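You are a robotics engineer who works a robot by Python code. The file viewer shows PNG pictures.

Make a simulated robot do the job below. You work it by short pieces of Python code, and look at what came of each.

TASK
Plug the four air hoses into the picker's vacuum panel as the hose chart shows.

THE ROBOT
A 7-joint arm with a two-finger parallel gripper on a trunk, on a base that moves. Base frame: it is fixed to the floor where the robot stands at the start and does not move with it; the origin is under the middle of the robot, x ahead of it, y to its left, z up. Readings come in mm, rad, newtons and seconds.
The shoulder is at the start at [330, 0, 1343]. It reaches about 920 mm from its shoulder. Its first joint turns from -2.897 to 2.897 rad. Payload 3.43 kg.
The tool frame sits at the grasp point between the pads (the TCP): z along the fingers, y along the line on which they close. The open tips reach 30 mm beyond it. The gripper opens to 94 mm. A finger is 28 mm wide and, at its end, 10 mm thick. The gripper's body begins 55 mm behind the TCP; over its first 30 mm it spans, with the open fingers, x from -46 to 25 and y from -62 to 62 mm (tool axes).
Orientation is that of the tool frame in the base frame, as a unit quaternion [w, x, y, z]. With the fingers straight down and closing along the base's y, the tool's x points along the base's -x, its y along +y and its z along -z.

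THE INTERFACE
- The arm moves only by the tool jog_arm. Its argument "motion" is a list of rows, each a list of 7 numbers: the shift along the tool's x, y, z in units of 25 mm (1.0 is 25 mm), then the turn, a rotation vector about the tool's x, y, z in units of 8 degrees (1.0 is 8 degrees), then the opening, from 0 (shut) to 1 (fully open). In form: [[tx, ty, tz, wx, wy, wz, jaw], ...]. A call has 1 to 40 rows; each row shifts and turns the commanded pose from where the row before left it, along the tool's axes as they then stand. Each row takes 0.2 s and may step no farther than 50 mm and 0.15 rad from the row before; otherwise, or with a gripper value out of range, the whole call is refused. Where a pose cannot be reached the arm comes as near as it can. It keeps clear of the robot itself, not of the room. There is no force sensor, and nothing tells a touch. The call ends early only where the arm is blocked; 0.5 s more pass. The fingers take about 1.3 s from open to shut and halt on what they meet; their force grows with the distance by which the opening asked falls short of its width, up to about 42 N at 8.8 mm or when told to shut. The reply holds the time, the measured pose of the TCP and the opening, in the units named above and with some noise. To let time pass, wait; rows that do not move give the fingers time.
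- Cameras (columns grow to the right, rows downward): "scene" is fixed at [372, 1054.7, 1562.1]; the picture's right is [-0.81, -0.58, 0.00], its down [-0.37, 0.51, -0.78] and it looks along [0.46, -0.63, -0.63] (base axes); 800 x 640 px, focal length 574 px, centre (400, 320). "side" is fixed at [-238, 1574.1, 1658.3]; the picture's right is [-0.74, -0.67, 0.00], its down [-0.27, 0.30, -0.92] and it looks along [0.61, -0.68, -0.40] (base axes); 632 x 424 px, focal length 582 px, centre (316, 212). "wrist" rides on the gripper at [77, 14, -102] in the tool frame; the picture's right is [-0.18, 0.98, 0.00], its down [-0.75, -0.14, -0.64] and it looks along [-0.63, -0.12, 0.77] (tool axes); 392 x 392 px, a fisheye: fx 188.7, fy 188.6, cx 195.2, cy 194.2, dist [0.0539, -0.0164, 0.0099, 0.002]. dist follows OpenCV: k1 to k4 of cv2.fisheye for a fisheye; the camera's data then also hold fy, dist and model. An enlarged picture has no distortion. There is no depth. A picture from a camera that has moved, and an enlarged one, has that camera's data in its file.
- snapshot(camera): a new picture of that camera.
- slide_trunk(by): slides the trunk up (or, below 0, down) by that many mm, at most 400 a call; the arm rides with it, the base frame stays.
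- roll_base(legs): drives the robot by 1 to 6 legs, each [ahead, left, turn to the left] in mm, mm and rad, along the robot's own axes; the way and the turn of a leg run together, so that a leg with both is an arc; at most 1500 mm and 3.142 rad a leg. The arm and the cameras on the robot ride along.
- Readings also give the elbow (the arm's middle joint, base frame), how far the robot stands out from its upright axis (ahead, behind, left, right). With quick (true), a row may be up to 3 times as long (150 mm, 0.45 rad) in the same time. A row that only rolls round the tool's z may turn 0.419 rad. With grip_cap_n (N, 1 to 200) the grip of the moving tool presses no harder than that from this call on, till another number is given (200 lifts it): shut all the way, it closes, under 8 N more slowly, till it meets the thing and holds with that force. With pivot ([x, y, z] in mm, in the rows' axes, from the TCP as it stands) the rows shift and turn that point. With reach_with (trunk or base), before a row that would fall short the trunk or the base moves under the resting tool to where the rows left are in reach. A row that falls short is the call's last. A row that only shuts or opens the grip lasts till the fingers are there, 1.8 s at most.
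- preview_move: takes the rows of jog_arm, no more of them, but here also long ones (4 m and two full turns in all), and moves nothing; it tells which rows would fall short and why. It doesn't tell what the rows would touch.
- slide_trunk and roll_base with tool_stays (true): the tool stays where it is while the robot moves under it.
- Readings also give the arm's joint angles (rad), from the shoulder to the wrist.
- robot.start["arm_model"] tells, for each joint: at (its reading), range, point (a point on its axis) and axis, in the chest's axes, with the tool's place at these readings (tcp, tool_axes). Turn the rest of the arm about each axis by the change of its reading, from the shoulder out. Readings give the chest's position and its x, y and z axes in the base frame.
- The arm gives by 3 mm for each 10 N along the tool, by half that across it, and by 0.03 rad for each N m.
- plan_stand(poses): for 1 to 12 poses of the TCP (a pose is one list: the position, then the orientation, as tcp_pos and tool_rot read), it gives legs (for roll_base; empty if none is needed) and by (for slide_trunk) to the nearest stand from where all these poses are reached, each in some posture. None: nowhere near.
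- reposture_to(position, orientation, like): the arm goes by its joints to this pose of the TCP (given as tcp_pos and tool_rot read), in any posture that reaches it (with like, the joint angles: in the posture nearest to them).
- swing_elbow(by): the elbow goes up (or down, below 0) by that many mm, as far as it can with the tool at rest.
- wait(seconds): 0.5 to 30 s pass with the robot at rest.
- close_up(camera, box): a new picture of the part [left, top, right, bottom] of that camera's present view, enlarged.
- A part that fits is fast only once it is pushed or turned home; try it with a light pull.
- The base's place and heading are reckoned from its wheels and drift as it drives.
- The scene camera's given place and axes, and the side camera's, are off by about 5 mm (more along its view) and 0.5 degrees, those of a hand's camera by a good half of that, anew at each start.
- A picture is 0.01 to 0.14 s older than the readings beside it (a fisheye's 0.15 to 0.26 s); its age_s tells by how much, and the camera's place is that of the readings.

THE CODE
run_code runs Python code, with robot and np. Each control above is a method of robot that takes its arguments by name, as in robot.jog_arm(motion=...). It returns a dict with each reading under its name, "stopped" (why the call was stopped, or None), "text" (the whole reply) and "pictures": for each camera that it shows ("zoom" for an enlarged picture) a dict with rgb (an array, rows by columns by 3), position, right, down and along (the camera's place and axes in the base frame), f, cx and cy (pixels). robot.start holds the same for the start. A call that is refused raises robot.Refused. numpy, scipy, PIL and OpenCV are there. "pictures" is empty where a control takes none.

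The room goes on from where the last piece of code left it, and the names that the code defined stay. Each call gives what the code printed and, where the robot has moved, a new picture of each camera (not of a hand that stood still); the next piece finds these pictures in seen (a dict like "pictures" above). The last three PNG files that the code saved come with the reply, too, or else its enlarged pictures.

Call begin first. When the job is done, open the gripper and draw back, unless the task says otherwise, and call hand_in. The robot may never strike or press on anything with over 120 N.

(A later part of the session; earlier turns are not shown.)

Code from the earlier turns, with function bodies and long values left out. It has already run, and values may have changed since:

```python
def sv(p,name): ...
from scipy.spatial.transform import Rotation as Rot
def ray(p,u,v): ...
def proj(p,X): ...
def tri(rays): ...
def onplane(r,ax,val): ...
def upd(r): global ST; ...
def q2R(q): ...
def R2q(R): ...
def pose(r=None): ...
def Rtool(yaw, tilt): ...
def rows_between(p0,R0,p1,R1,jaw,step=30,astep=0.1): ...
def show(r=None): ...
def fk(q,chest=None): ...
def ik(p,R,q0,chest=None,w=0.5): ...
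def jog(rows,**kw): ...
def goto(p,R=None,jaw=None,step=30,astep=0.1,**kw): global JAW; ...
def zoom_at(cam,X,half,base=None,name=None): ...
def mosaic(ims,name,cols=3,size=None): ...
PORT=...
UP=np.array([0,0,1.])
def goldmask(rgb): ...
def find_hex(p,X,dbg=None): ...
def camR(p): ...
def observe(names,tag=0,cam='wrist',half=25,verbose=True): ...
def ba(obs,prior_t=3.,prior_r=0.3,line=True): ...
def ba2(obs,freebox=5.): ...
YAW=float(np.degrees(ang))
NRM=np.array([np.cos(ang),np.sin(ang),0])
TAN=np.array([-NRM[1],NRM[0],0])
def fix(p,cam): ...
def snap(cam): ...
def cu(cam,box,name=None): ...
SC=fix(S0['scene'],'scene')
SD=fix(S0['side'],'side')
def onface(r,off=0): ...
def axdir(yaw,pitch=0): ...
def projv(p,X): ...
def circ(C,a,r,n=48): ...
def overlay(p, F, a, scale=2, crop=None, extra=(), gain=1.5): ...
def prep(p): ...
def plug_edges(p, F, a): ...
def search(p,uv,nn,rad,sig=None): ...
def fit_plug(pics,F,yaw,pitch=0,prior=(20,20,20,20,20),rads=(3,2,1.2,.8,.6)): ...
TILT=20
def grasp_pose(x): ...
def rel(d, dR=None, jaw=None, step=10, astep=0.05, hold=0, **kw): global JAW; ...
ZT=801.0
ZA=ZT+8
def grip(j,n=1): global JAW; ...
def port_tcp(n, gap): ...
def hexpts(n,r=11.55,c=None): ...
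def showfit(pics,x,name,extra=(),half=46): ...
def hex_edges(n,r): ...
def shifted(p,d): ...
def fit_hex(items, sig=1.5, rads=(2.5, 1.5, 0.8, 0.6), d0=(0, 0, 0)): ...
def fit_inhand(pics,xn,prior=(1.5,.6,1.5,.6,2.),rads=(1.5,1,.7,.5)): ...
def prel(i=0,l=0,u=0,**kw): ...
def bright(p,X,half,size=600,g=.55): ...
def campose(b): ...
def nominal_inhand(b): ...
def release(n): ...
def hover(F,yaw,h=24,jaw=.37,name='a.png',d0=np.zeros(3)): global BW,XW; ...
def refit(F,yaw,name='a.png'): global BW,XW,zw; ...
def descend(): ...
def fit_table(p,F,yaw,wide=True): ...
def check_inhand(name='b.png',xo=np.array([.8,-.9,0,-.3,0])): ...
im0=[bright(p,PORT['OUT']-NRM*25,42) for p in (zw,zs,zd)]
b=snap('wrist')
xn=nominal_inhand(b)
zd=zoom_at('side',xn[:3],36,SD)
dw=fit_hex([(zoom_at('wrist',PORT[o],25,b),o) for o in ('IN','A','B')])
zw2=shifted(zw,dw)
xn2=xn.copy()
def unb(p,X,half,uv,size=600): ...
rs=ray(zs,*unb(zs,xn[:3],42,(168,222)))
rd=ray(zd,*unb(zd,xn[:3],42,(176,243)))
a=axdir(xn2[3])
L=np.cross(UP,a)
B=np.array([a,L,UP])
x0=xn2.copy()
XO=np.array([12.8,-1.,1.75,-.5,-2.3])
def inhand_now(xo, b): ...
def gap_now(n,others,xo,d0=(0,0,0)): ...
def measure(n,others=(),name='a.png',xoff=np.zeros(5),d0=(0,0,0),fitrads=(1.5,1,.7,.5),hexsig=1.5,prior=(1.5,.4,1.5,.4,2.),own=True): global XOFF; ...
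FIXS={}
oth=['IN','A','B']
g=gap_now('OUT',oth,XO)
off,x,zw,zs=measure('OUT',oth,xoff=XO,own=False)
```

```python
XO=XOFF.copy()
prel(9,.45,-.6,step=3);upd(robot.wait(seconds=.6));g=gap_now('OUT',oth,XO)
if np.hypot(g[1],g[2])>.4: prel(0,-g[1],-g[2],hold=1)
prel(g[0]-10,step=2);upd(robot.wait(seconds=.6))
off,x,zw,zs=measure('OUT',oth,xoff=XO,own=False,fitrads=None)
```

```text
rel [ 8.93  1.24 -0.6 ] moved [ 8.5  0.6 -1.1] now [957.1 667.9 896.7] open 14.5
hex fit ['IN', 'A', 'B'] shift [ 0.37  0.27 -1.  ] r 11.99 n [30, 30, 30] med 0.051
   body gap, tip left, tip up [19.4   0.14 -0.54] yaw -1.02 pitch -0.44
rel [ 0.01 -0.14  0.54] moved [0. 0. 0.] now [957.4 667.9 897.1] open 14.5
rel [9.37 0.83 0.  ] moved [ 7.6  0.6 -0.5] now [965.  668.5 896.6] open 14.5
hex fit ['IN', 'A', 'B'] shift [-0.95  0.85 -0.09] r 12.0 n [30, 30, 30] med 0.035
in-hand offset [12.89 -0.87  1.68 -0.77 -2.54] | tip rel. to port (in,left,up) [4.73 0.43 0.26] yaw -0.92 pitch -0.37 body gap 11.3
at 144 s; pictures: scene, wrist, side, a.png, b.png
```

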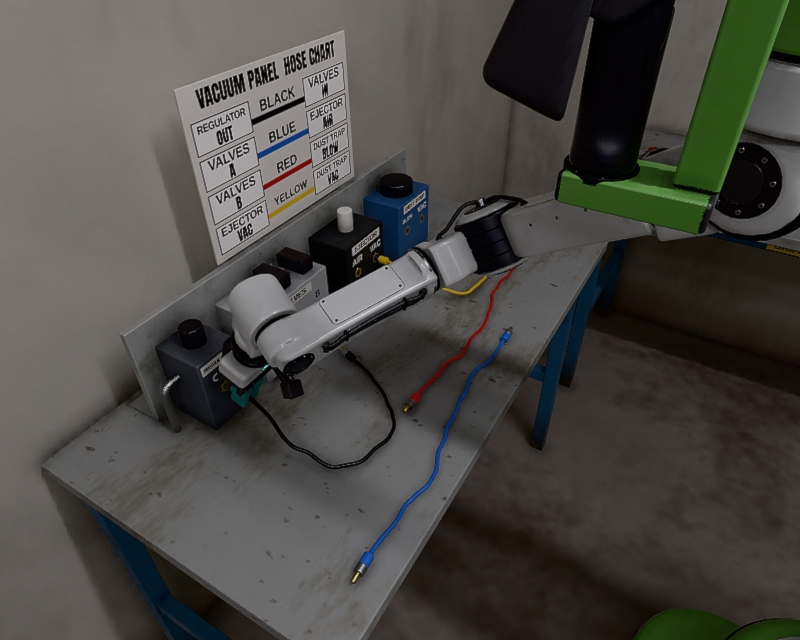

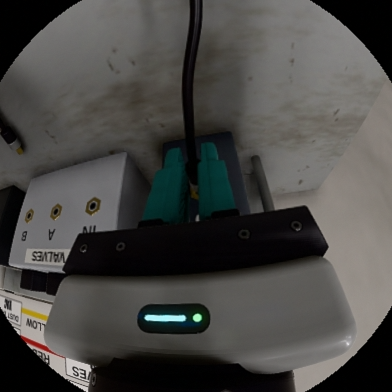

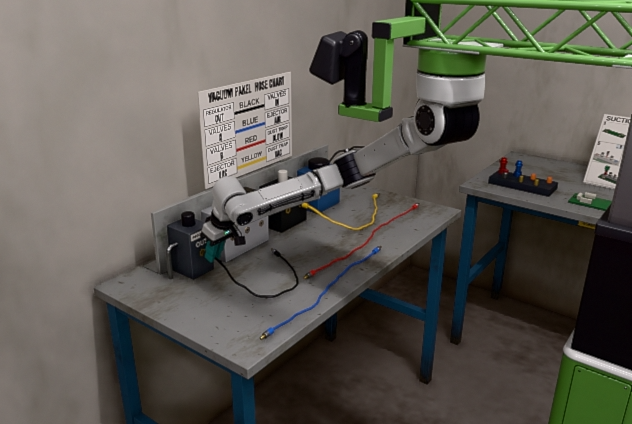

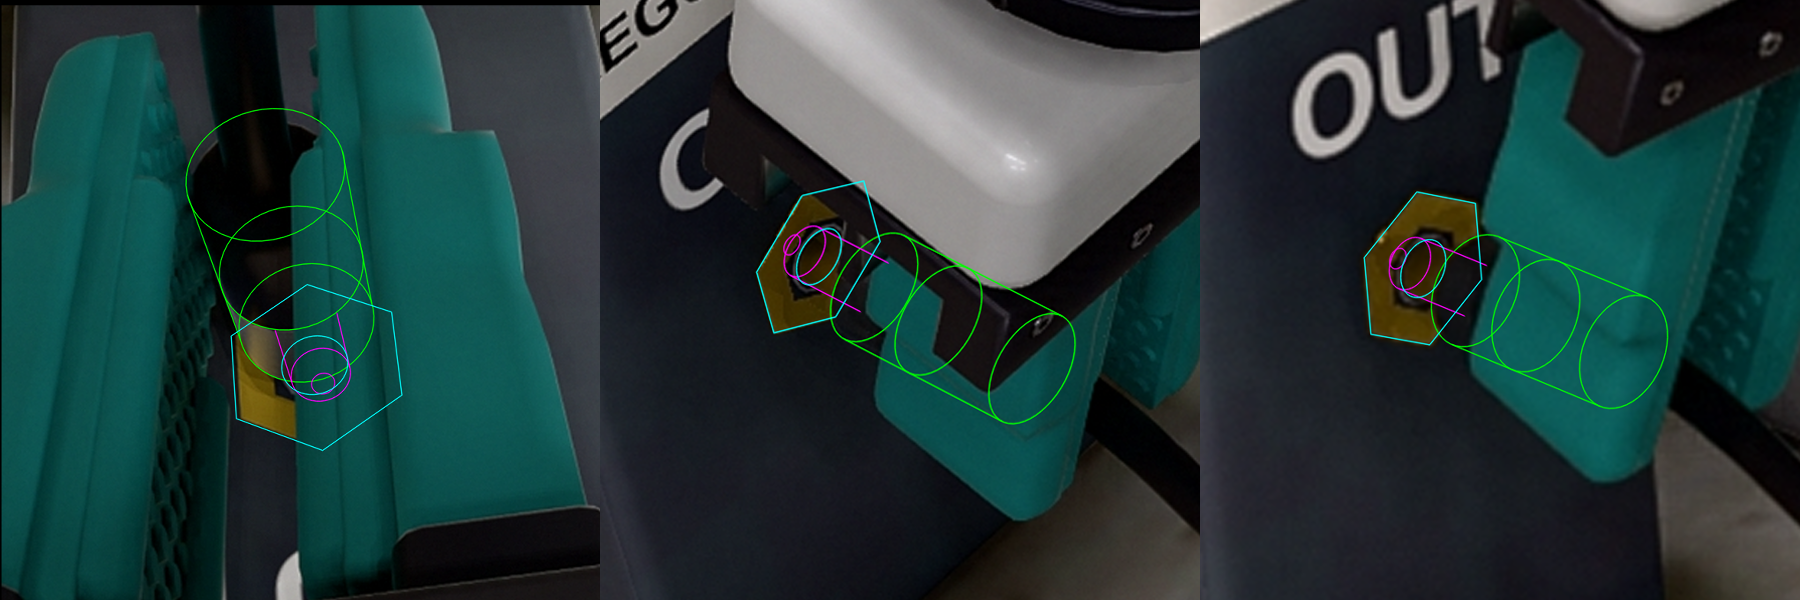

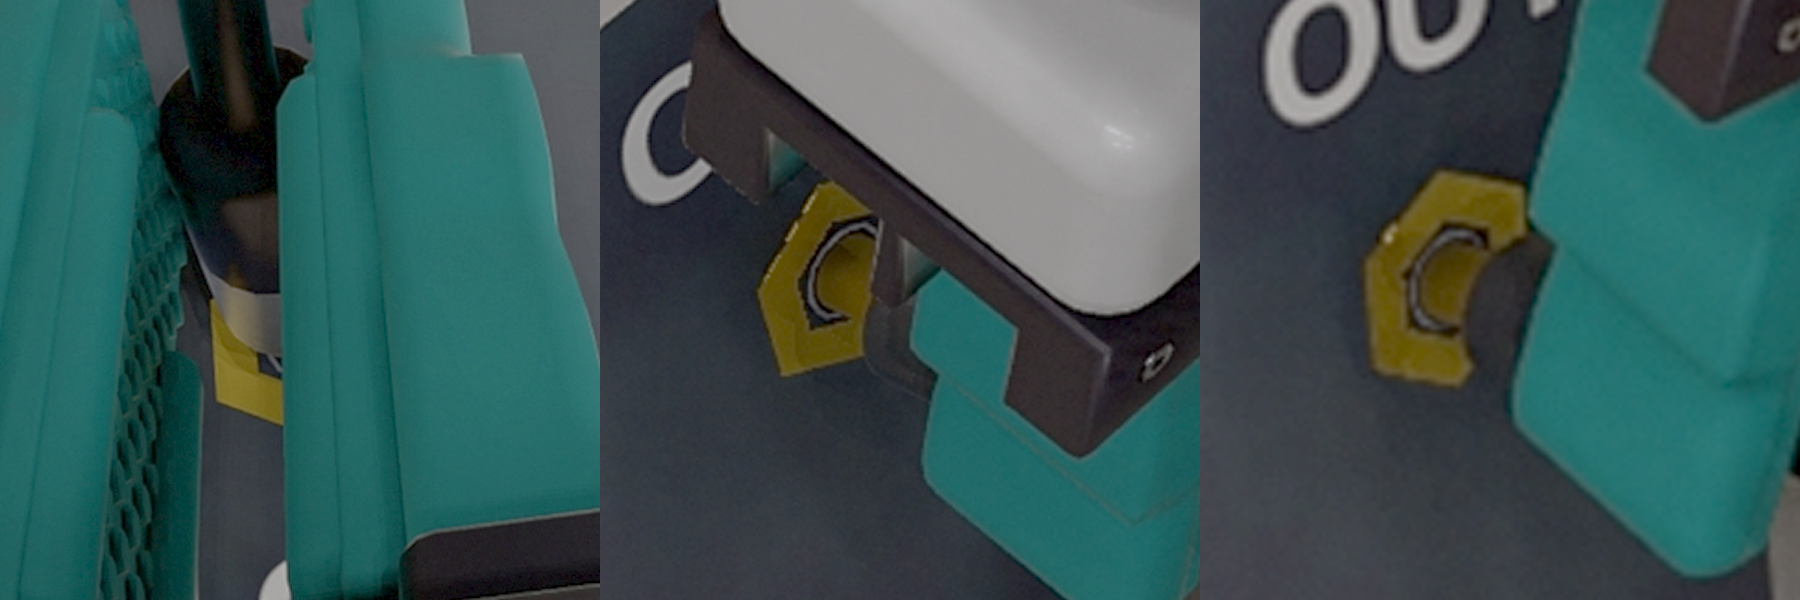

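```python
for d in (8,4.5,2):
    prel(d,step=1.5);upd(robot.wait(seconds=.6));g=gap_now('OUT',oth,XO)
off,x,zw,zs=measure('OUT',oth,xoff=XO,own=False,fitrads=None)
```

```text
rel [7.97 0.71 0.  ] moved [5.8 2.3 2.3] now [970.8 670.8 898.9] open 14.5
hex fit ['IN', 'A', 'B'] shift [-0.66  1.35 -0.66] r 11.99 n [30, 30, 30] med 0.076
   body gap, tip left, tip up [ 6.06  0.24 -0.45] yaw -0.95 pitch -0.58
rel [4.48 0.4  0.  ] moved [ 5.  -0.1 -1.1] now [975.8 670.7 897.8] open 14.5
hex fit ['IN', 'A', 'B'] shift [ 0.42  0.7  -1.01] r 11.97 n [30, 30, 30] med 0.05
   body gap, tip left, tip up [ 0.78 -0.12 -0.23] yaw -1.05 pitch -0.68
rel [1.99 0.18 0.  ] moved [0.9 0.5 0.4] now [976.9 671.2 898.2] open 14.5
hex fit ['IN', 'A', 'B'] shift [ 0.3  -0.15 -0.01] r 12.0 n [30, 30, 30] med 0.055
   body gap, tip left, tip up [ 0.62  0.46 -0.12] yaw -0.94 pitch -0.93
hex fit ['IN', 'A', 'B'] shift [ 0.28 -0.14 -0.  ] r 12.0 n [30, 30, 30] med 0.05
in-hand offset [12.89 -0.87  1.68 -0.77 -2.54] | tip rel. to port (in,left,up) [15.37  0.48 -0.11] yaw -0.94 pitch -0.93 body gap 0.6
at 149 s; pictures: scene, wrist, side, a.png, b.png
```

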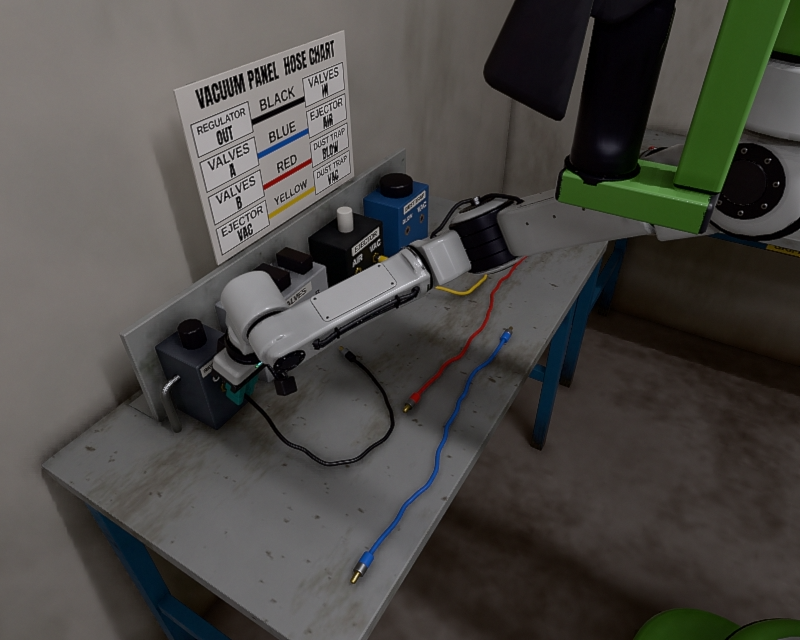

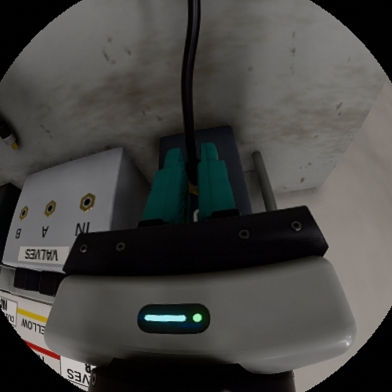

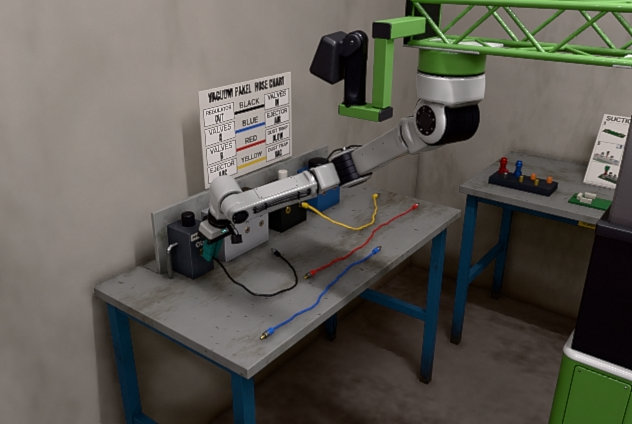

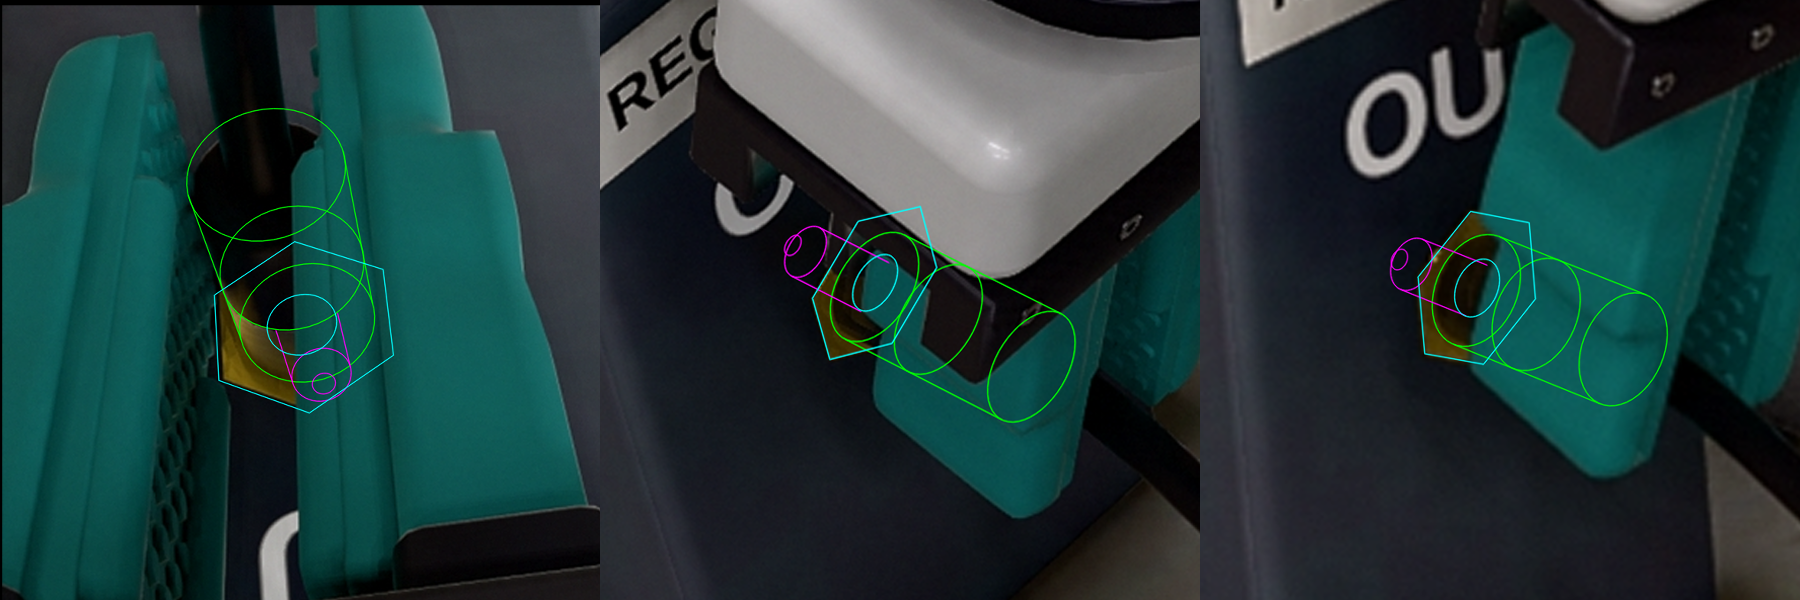

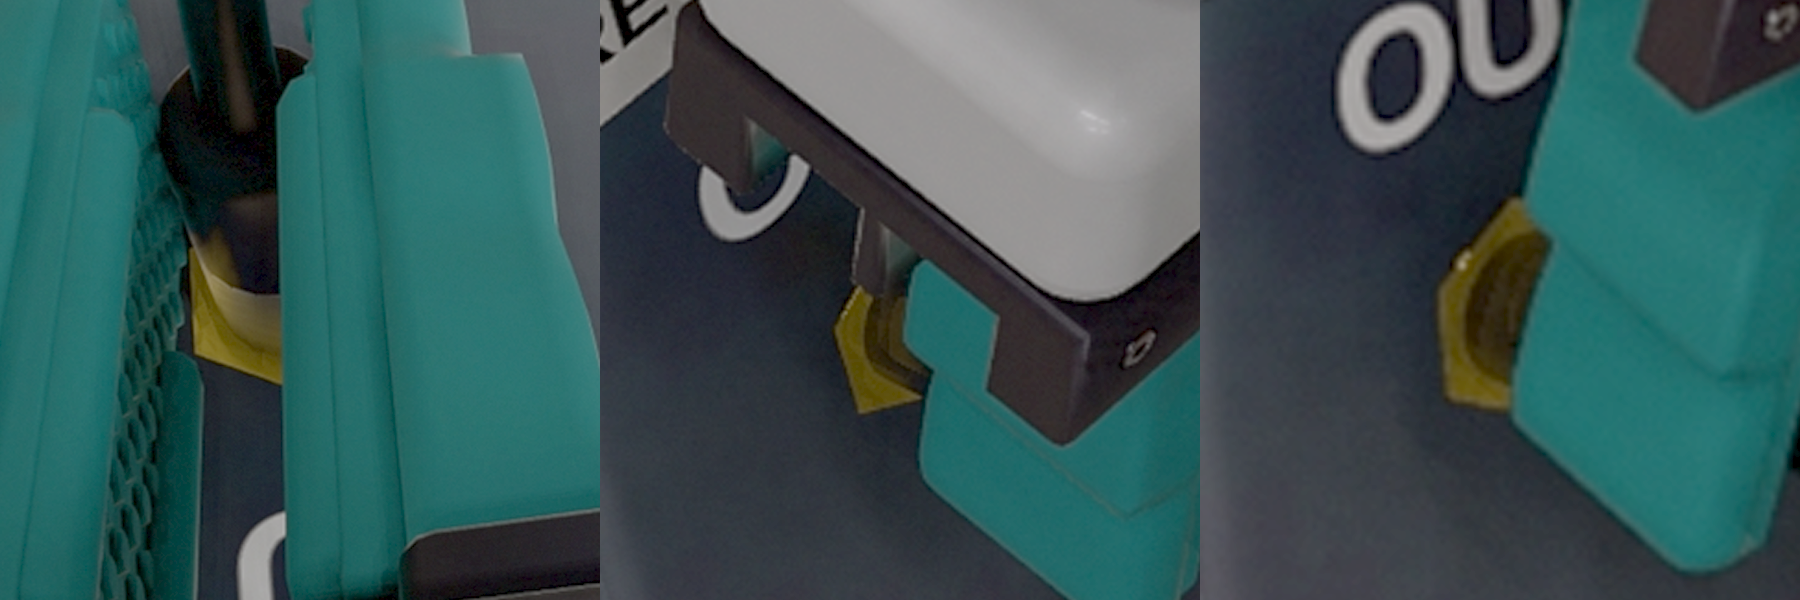

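```python
def pull_and_release(n,oth,lag,g0,d0=(0,0,0)):
    prel(-lag-1.6,step=1.5);upd(robot.wait(seconds=.6));g=gap_now(n,oth,XO,d0)
    if g[0]-g0>.6: print('MOVED under the pull');return
    prel(1.6,step=1.6);release(n)
pull_and_release('OUT',oth,5.1,0.62)
```

```text
rel [-6.67 -0.59  0.  ] moved [-0.2 -0.3 -0.5] now [976.7 670.9 897.7] open 14.5
hex fit ['IN', 'A', 'B'] shift [0.83 0.93 0.14] r 11.99 n [30, 30, 30] med 0.047
   body gap, tip left, tip up [-0.22 -0.25 -0.48] yaw -0.9 pitch -0.28
rel [1.59 0.14 0.  ] moved [ 0.8 -1.5 -0.3] now [977.5 669.4 897.4] open 14.5
opening 33.5 [974.9, 669.4, 897.4]
rel [-17.93  -1.59  42.  ] moved [-15.9  -0.9  42.5] now [959.  668.5 939.9] open 33.5
rel [-44.82  -3.97  25.  ] moved [-45.5  -5.5  25.7] now [913.5 663.  965.6] open 33.5
at 155 s; pictures: scene, wrist, side, a.png, b.png
```

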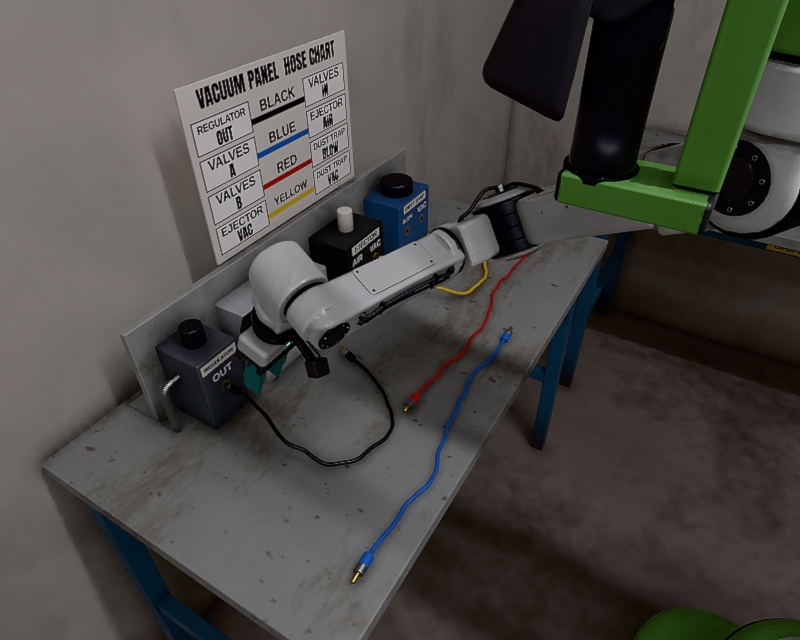

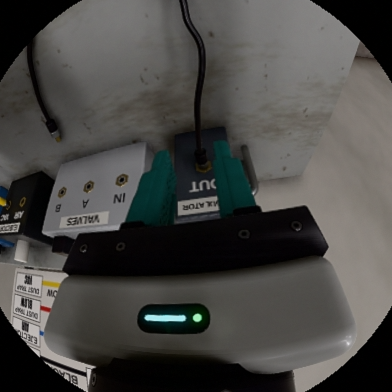

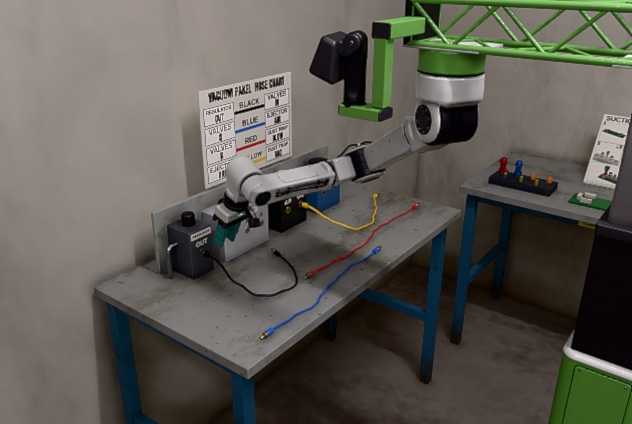

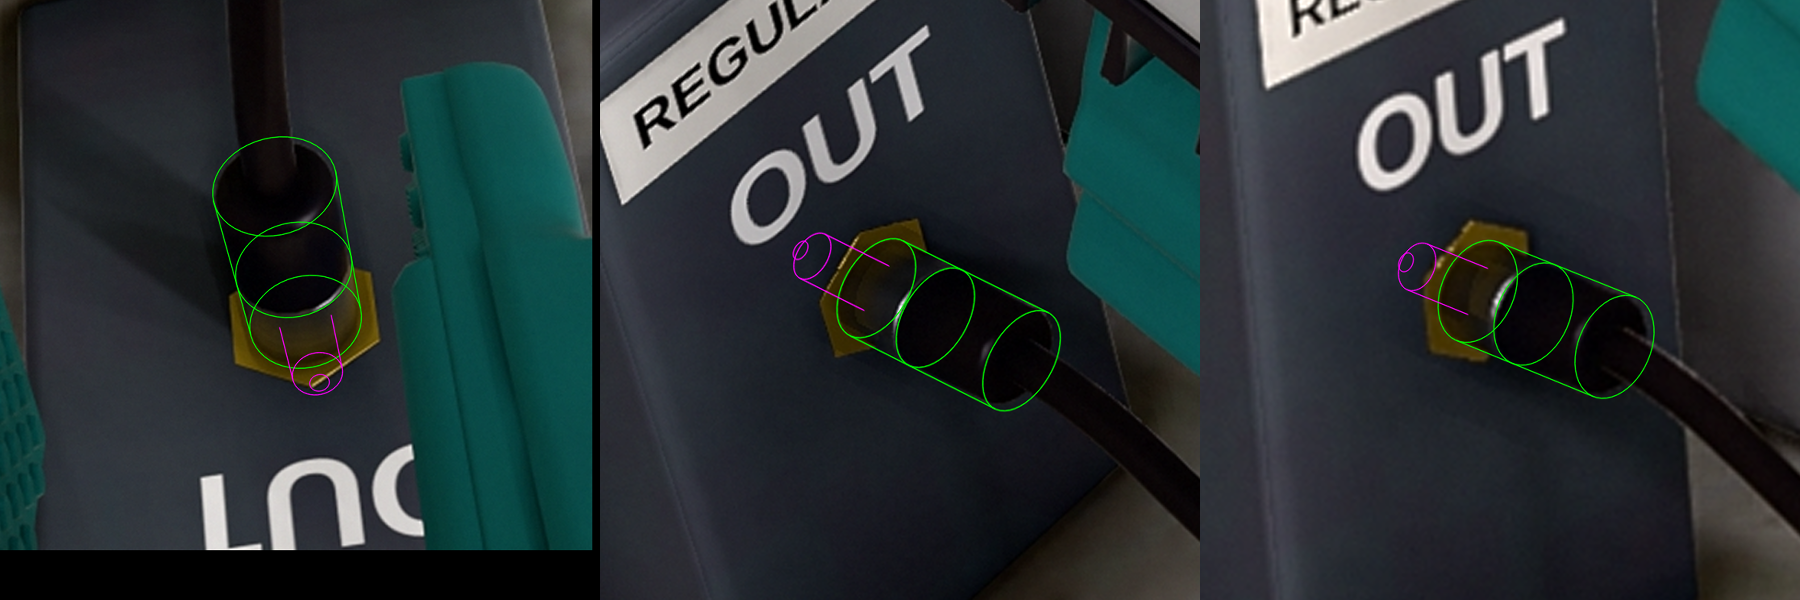

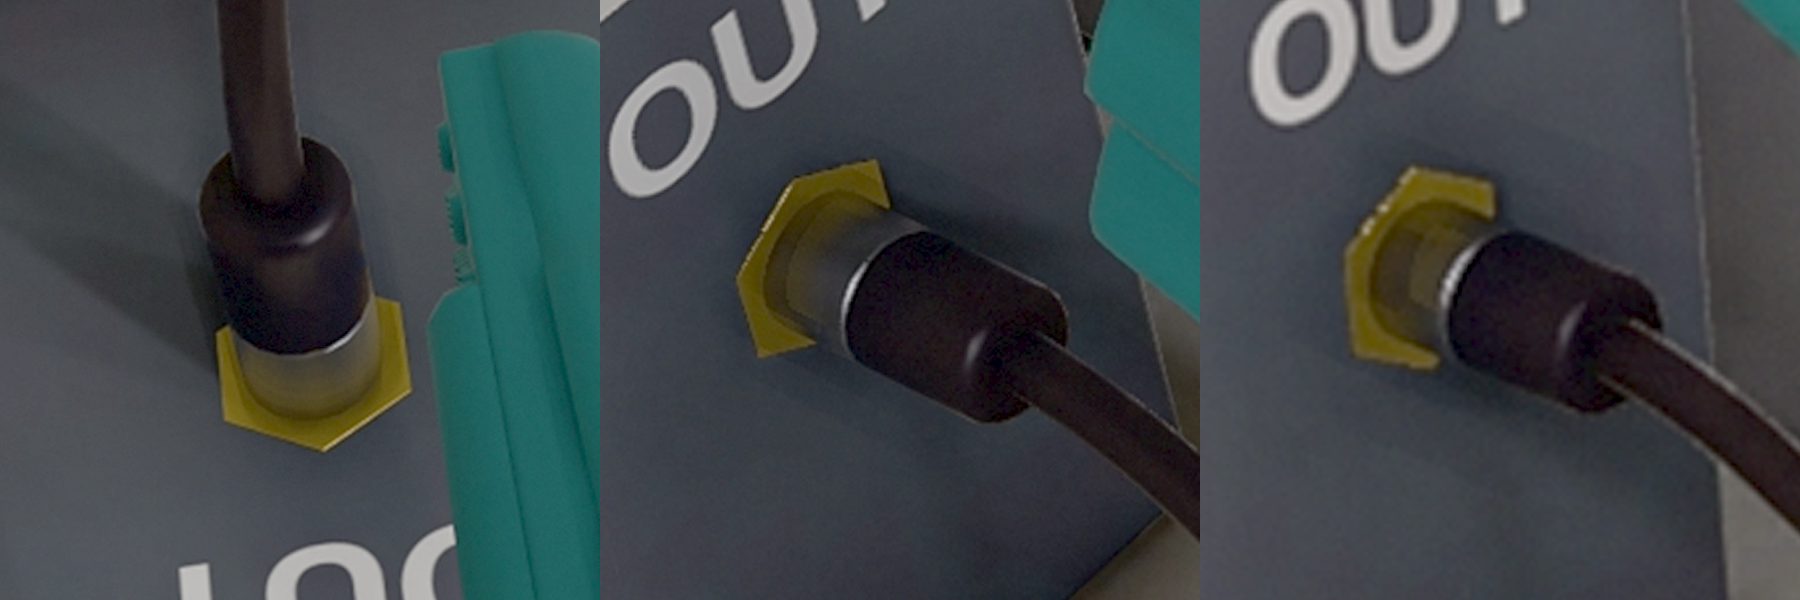

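```python
X=onplane(ray(SC,347,353),2,ZA);print(X)
goto([X[0]-40,X[1],930],Rtool(0,TILT),step=25);upd(robot.wait(seconds=.6))
zw=zoom_at('wrist',X,45,name='a.png');zs=zoom_at('scene',X,54,SC,name='b.png')
```

```text
[957.46 437.97 809.  ]
goto [917.46 437.97 930.  ] err [ 0.54 -0.87 -1.2 ] rot err deg [ 0.13  0.3  -0.09] open 33.5
at 158 s; pictures: scene, wrist, side, a.png, b.png
```

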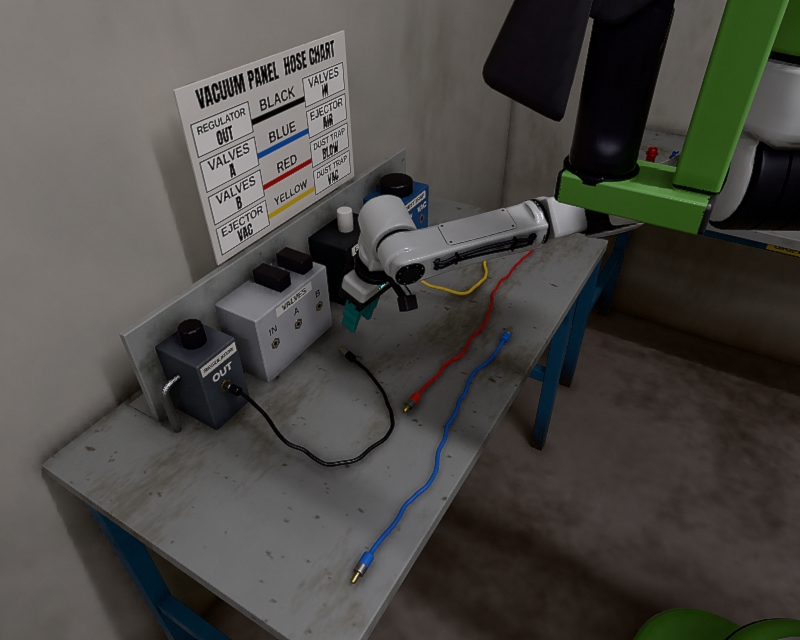

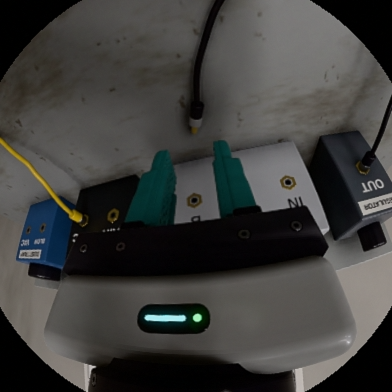

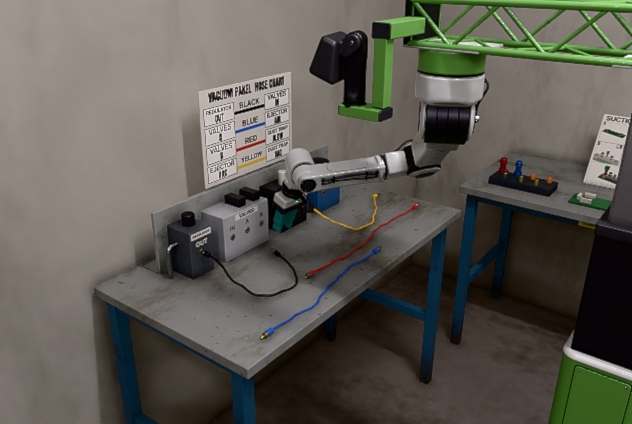

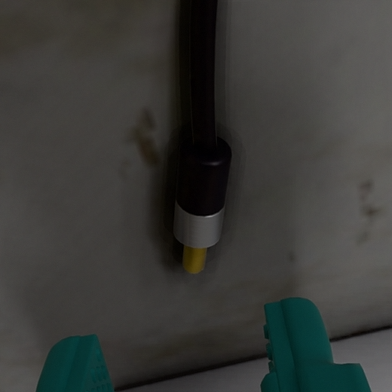

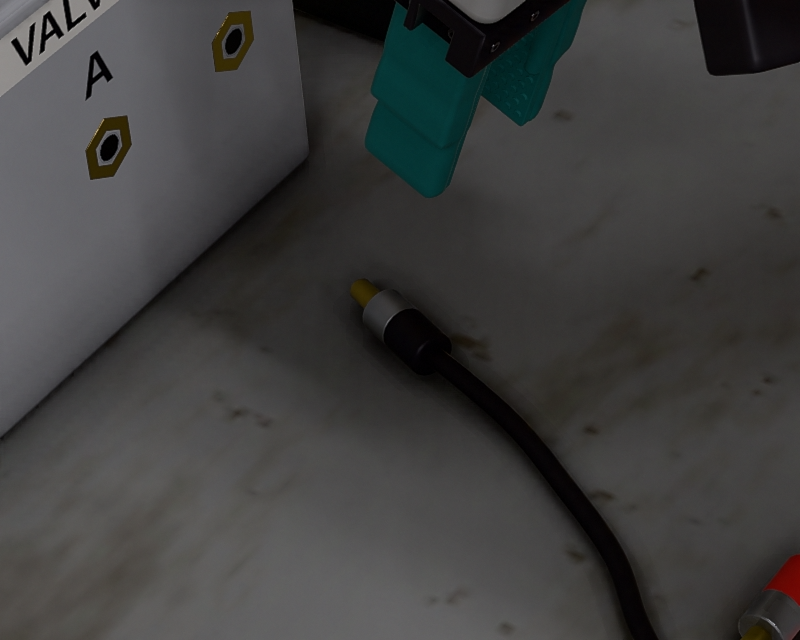

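```python
def init_from(p,tip,rear):
    T=onplane(ray(p,*tip),2,ZA);Rr=onplane(ray(p,*rear),2,ZA);a=(T-Rr)/np.linalg.norm(T-Rr)
    print('length',np.linalg.norm(T-Rr));return T-12.6*a,float(np.degrees(np.arctan2(a[1],a[0])))
F,yw=init_from(zs,(363,291),(431,354));xs=fit_table(zs,F,yw)
F,yw=init_from(zw,(193,262),(204,154));xw=fit_table(zw,F,yw)
print('two-view',tri([(zs['position'],(xs[:3]-zs['position'])/np.linalg.norm(xs[:3]-zs['position'])),(zw['position'],(xw[:3]-zw['position'])/np.linalg.norm(xw[:3]-zw['position']))]))
hover(xw[:3],xw[3])
```

```text
length 39.636704329166406
plug fit [964.26 436.97 809.   -15.91  -0.68] n [62] med res mm 0.053
on table [964.26 436.97 809.   -15.91   0.  ]
length 39.57165365033353
plug fit [962.58 437.32 808.99 -15.05  -1.18] n [63] med res mm 0.027
on table [962.57 437.32 809.   -15.05   0.  ]
two-view (array([963.43, 437.29, 808.98]), [0.66, 0.66])
goto [936.98 444.2  859.  ] err [0.62 1.4  1.9 ] rot err deg [-0.04 -0.1  -0.02] open 34.3
plug fit [962.95 438.15 808.99 -14.89  -0.  ] n [64] med res mm 0.093
on table [962.94 438.15 809.   -14.89   0.  ]
at 161 s; pictures: scene, wrist, side, a.png
```

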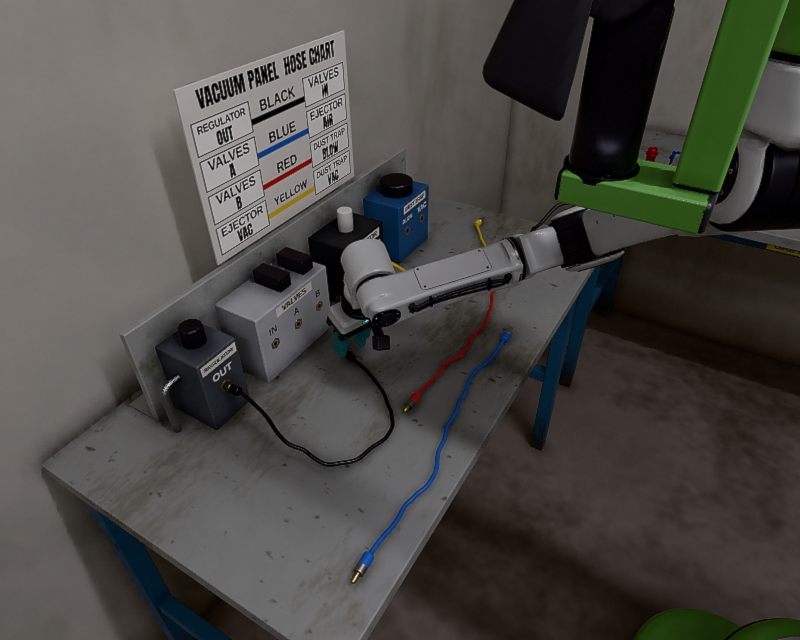

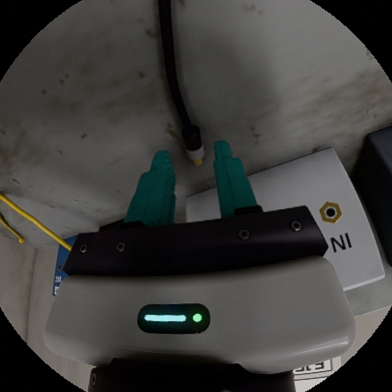

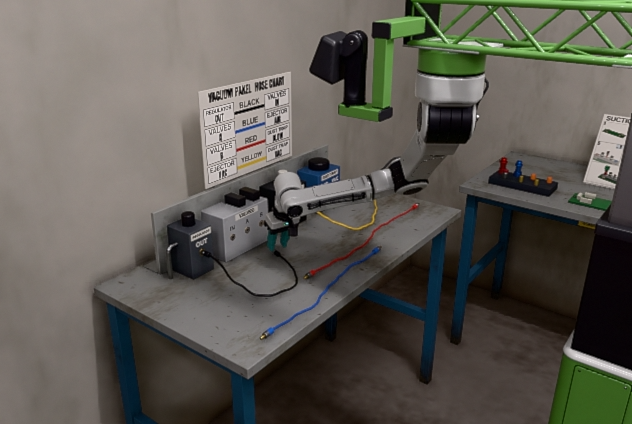

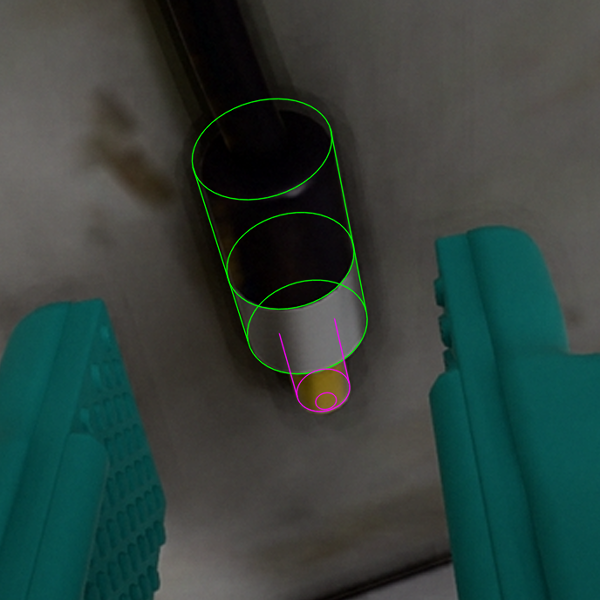

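```python
def grasp_pose(x):
    a=axdir(x[3]);p=x[:3]-26.5*a;p[2]=ZT+33.2
    return p,Rtool(x[3],TILT)
def check_inhand(name='b.png',xo=np.array([.8,-.9,0.5,-.4,0])):
    b=snap('wrist');xn,_,B=inhand_now(xo,b)
    zw=zoom_at('wrist',xn[:3]-B[0]*5,40,b);zs=zoom_at('scene',xn[:3],54,SC);zd=zoom_at('side',xn[:3],36,SD);showfit([zw,zs,zd],xn,name,half=40)
descend();grip(0.0)
rel([-10,0,40],step=8);upd(robot.wait(seconds=.5));check_inhand('a.png')
goto([915,500,903],Rtool(YAW,TILT),step=12,astep=.06)
goto(port_tcp('IN',35),Rtool(YAW+.4,TILT),step=10);upd(robot.wait(seconds=.8));check_inhand('b.png')
```

```text
descend [  1.63  -0.05 -26.6 ] dyaw 0.01
rel [ 1.63 -0.05  0.  ] moved [ 0.1  0.8 -1.7] now [937.5 446.4 859.3] open 34.3
rel [  0.    0.  -26.6] moved [ -0.1  -0.5 -27.2] now [937.4 445.9 832.1] open 34.3
opening 14.9 [937.5, 445.8, 832.1]
rel [-10.   0.  40.] moved [-9.7  1.7 40.7] now [927.8 447.5 872.8] open 14.9
goto [915. 500. 903.] err [-0.1 -1.3  0.2] rot err deg [-0.23 -0.18  0.25] open 14.9
goto [951.01 540.96 901.57] err [ 0.69 -1.06 -0.37] rot err deg [ 0.16 -0.05 -0.43] open 14.9
at 171 s; pictures: scene, wrist, side, a.png, b.png
```

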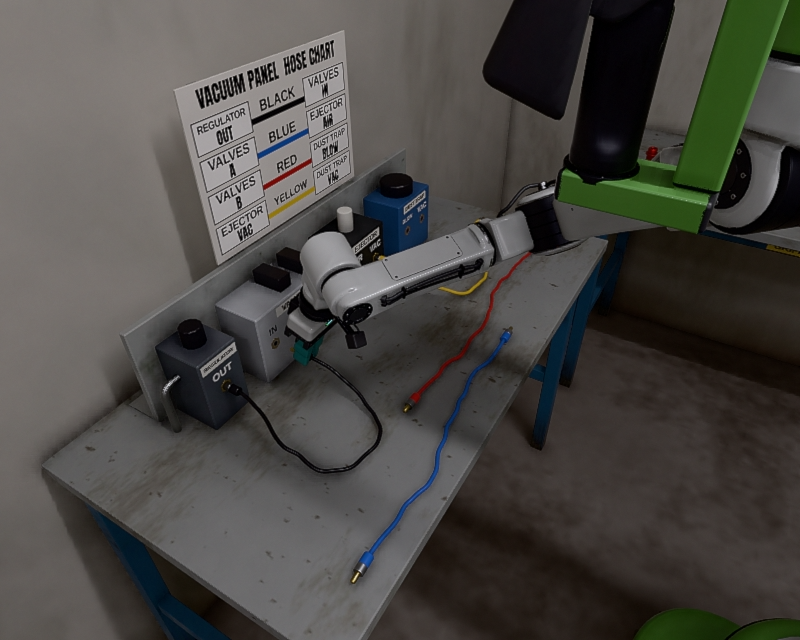

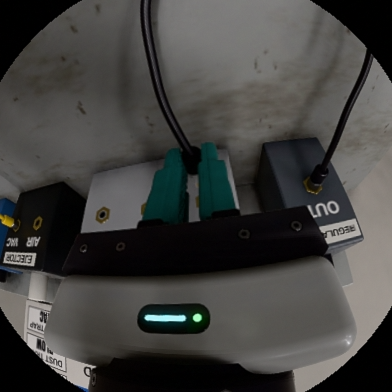

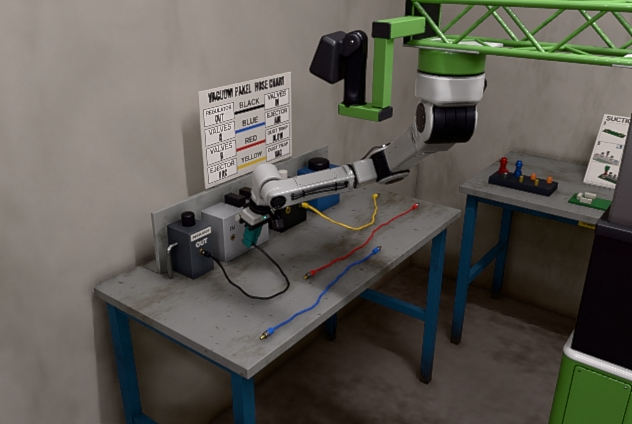

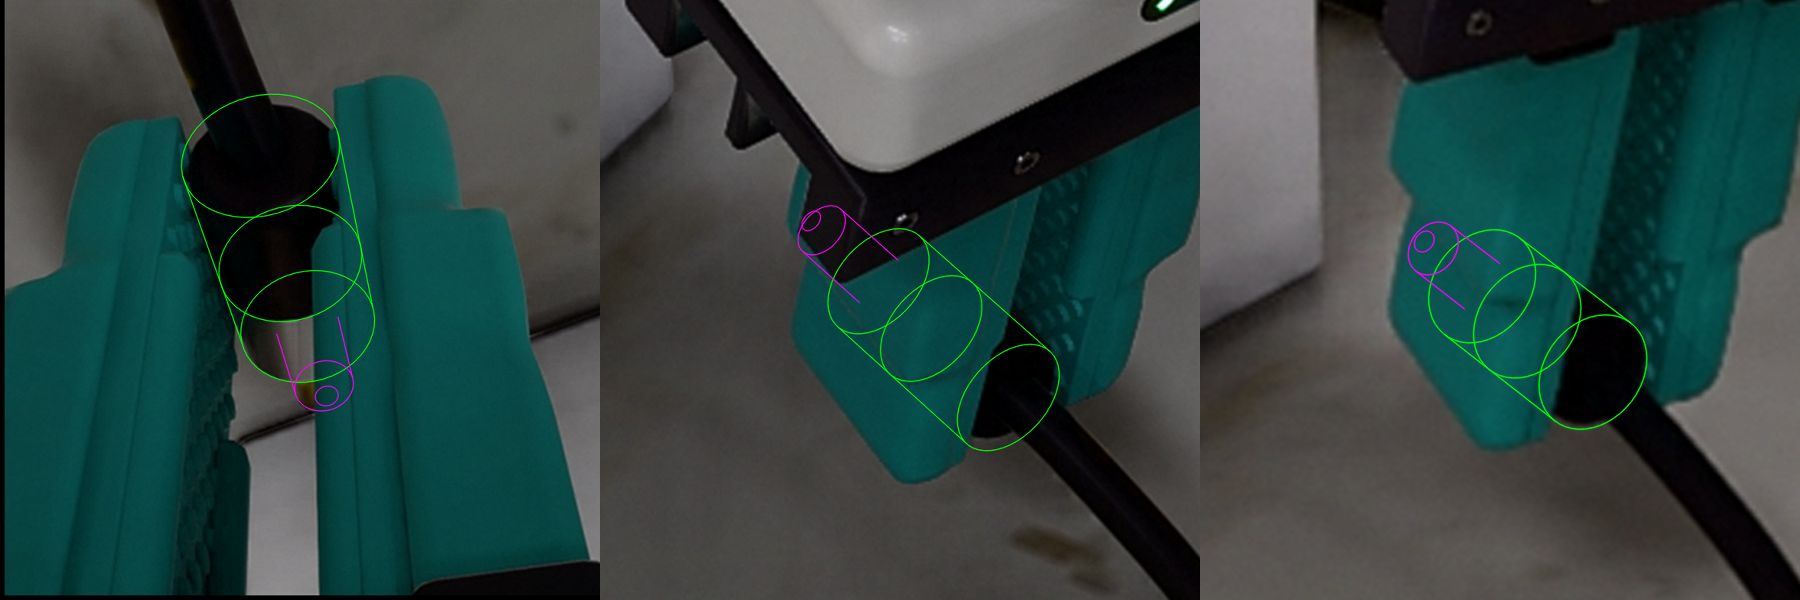

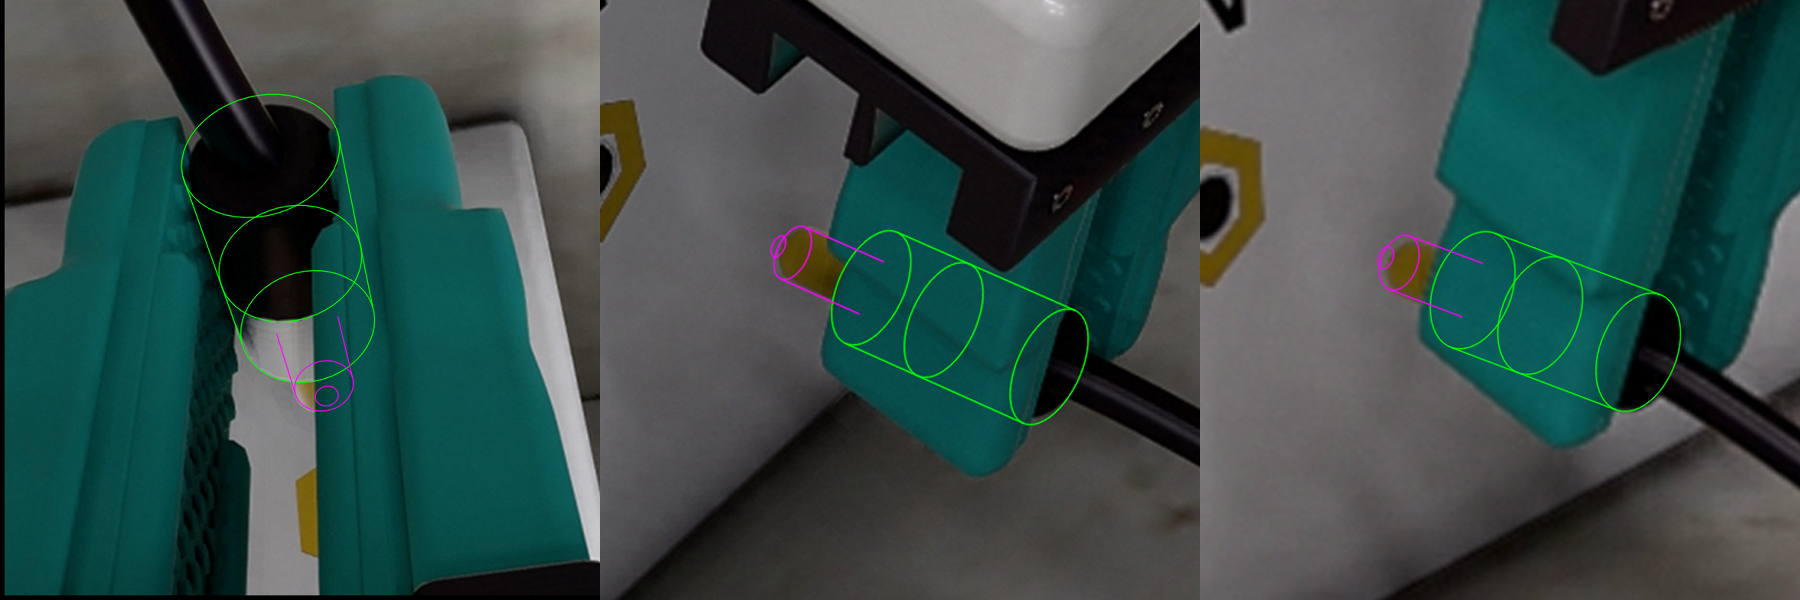

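```python
XO=np.array([.5,-.7,0.5,-.4,0]);oth=['A','B','AIR','OUT']
g=gap_now('IN',['B','AIR','OUT'],XO)
prel(g[0]-16-13,-g[1],-g[2],step=5);upd(robot.wait(seconds=.8))
off,x,zw,zs=measure('IN',oth,xoff=XO,own=True)
```

```text
hex fit ['B', 'AIR', 'OUT'] shift [-0.13 -0.85 -1.04] r 12.04 n [30, 30, 21] med 0.113
   body gap, tip left, tip up [49.83 -0.86  1.24] yaw -0.26 pitch 0.14
rel [20.67  2.7  -1.24] moved [20.6  4.2 -1.1] now [972.  544.  900.1] open 14.9
hex fit ['IN', 'A', 'B', 'AIR', 'OUT'] shift [ 0.62  0.47 -0.73] r 12.01 n [10, 20, 30, 30, 21] med 0.045
hex fit ['IN'] shift [ 0.06  0.07 -0.17] r 11.89 n [30] med 0.019
hex fit ['IN'] shift [ 0.15  0.1  -0.04] r 11.77 n [30] med 0.015
in-hand fit: change (fwd,left,up,yaw,pitch) [-0.47 -0.37  0.25 -0.08 -0.06] n [14, 14, 9]
in-hand offset [ 0.03 -1.06  0.75 -0.48 -0.06] | tip rel. to port (in,left,up) [-13.55  -0.67  -0.85] yaw -0.28 pitch 0.17 body gap 29.5
at 173 s; pictures: scene, wrist, side, a.png, b.png
```

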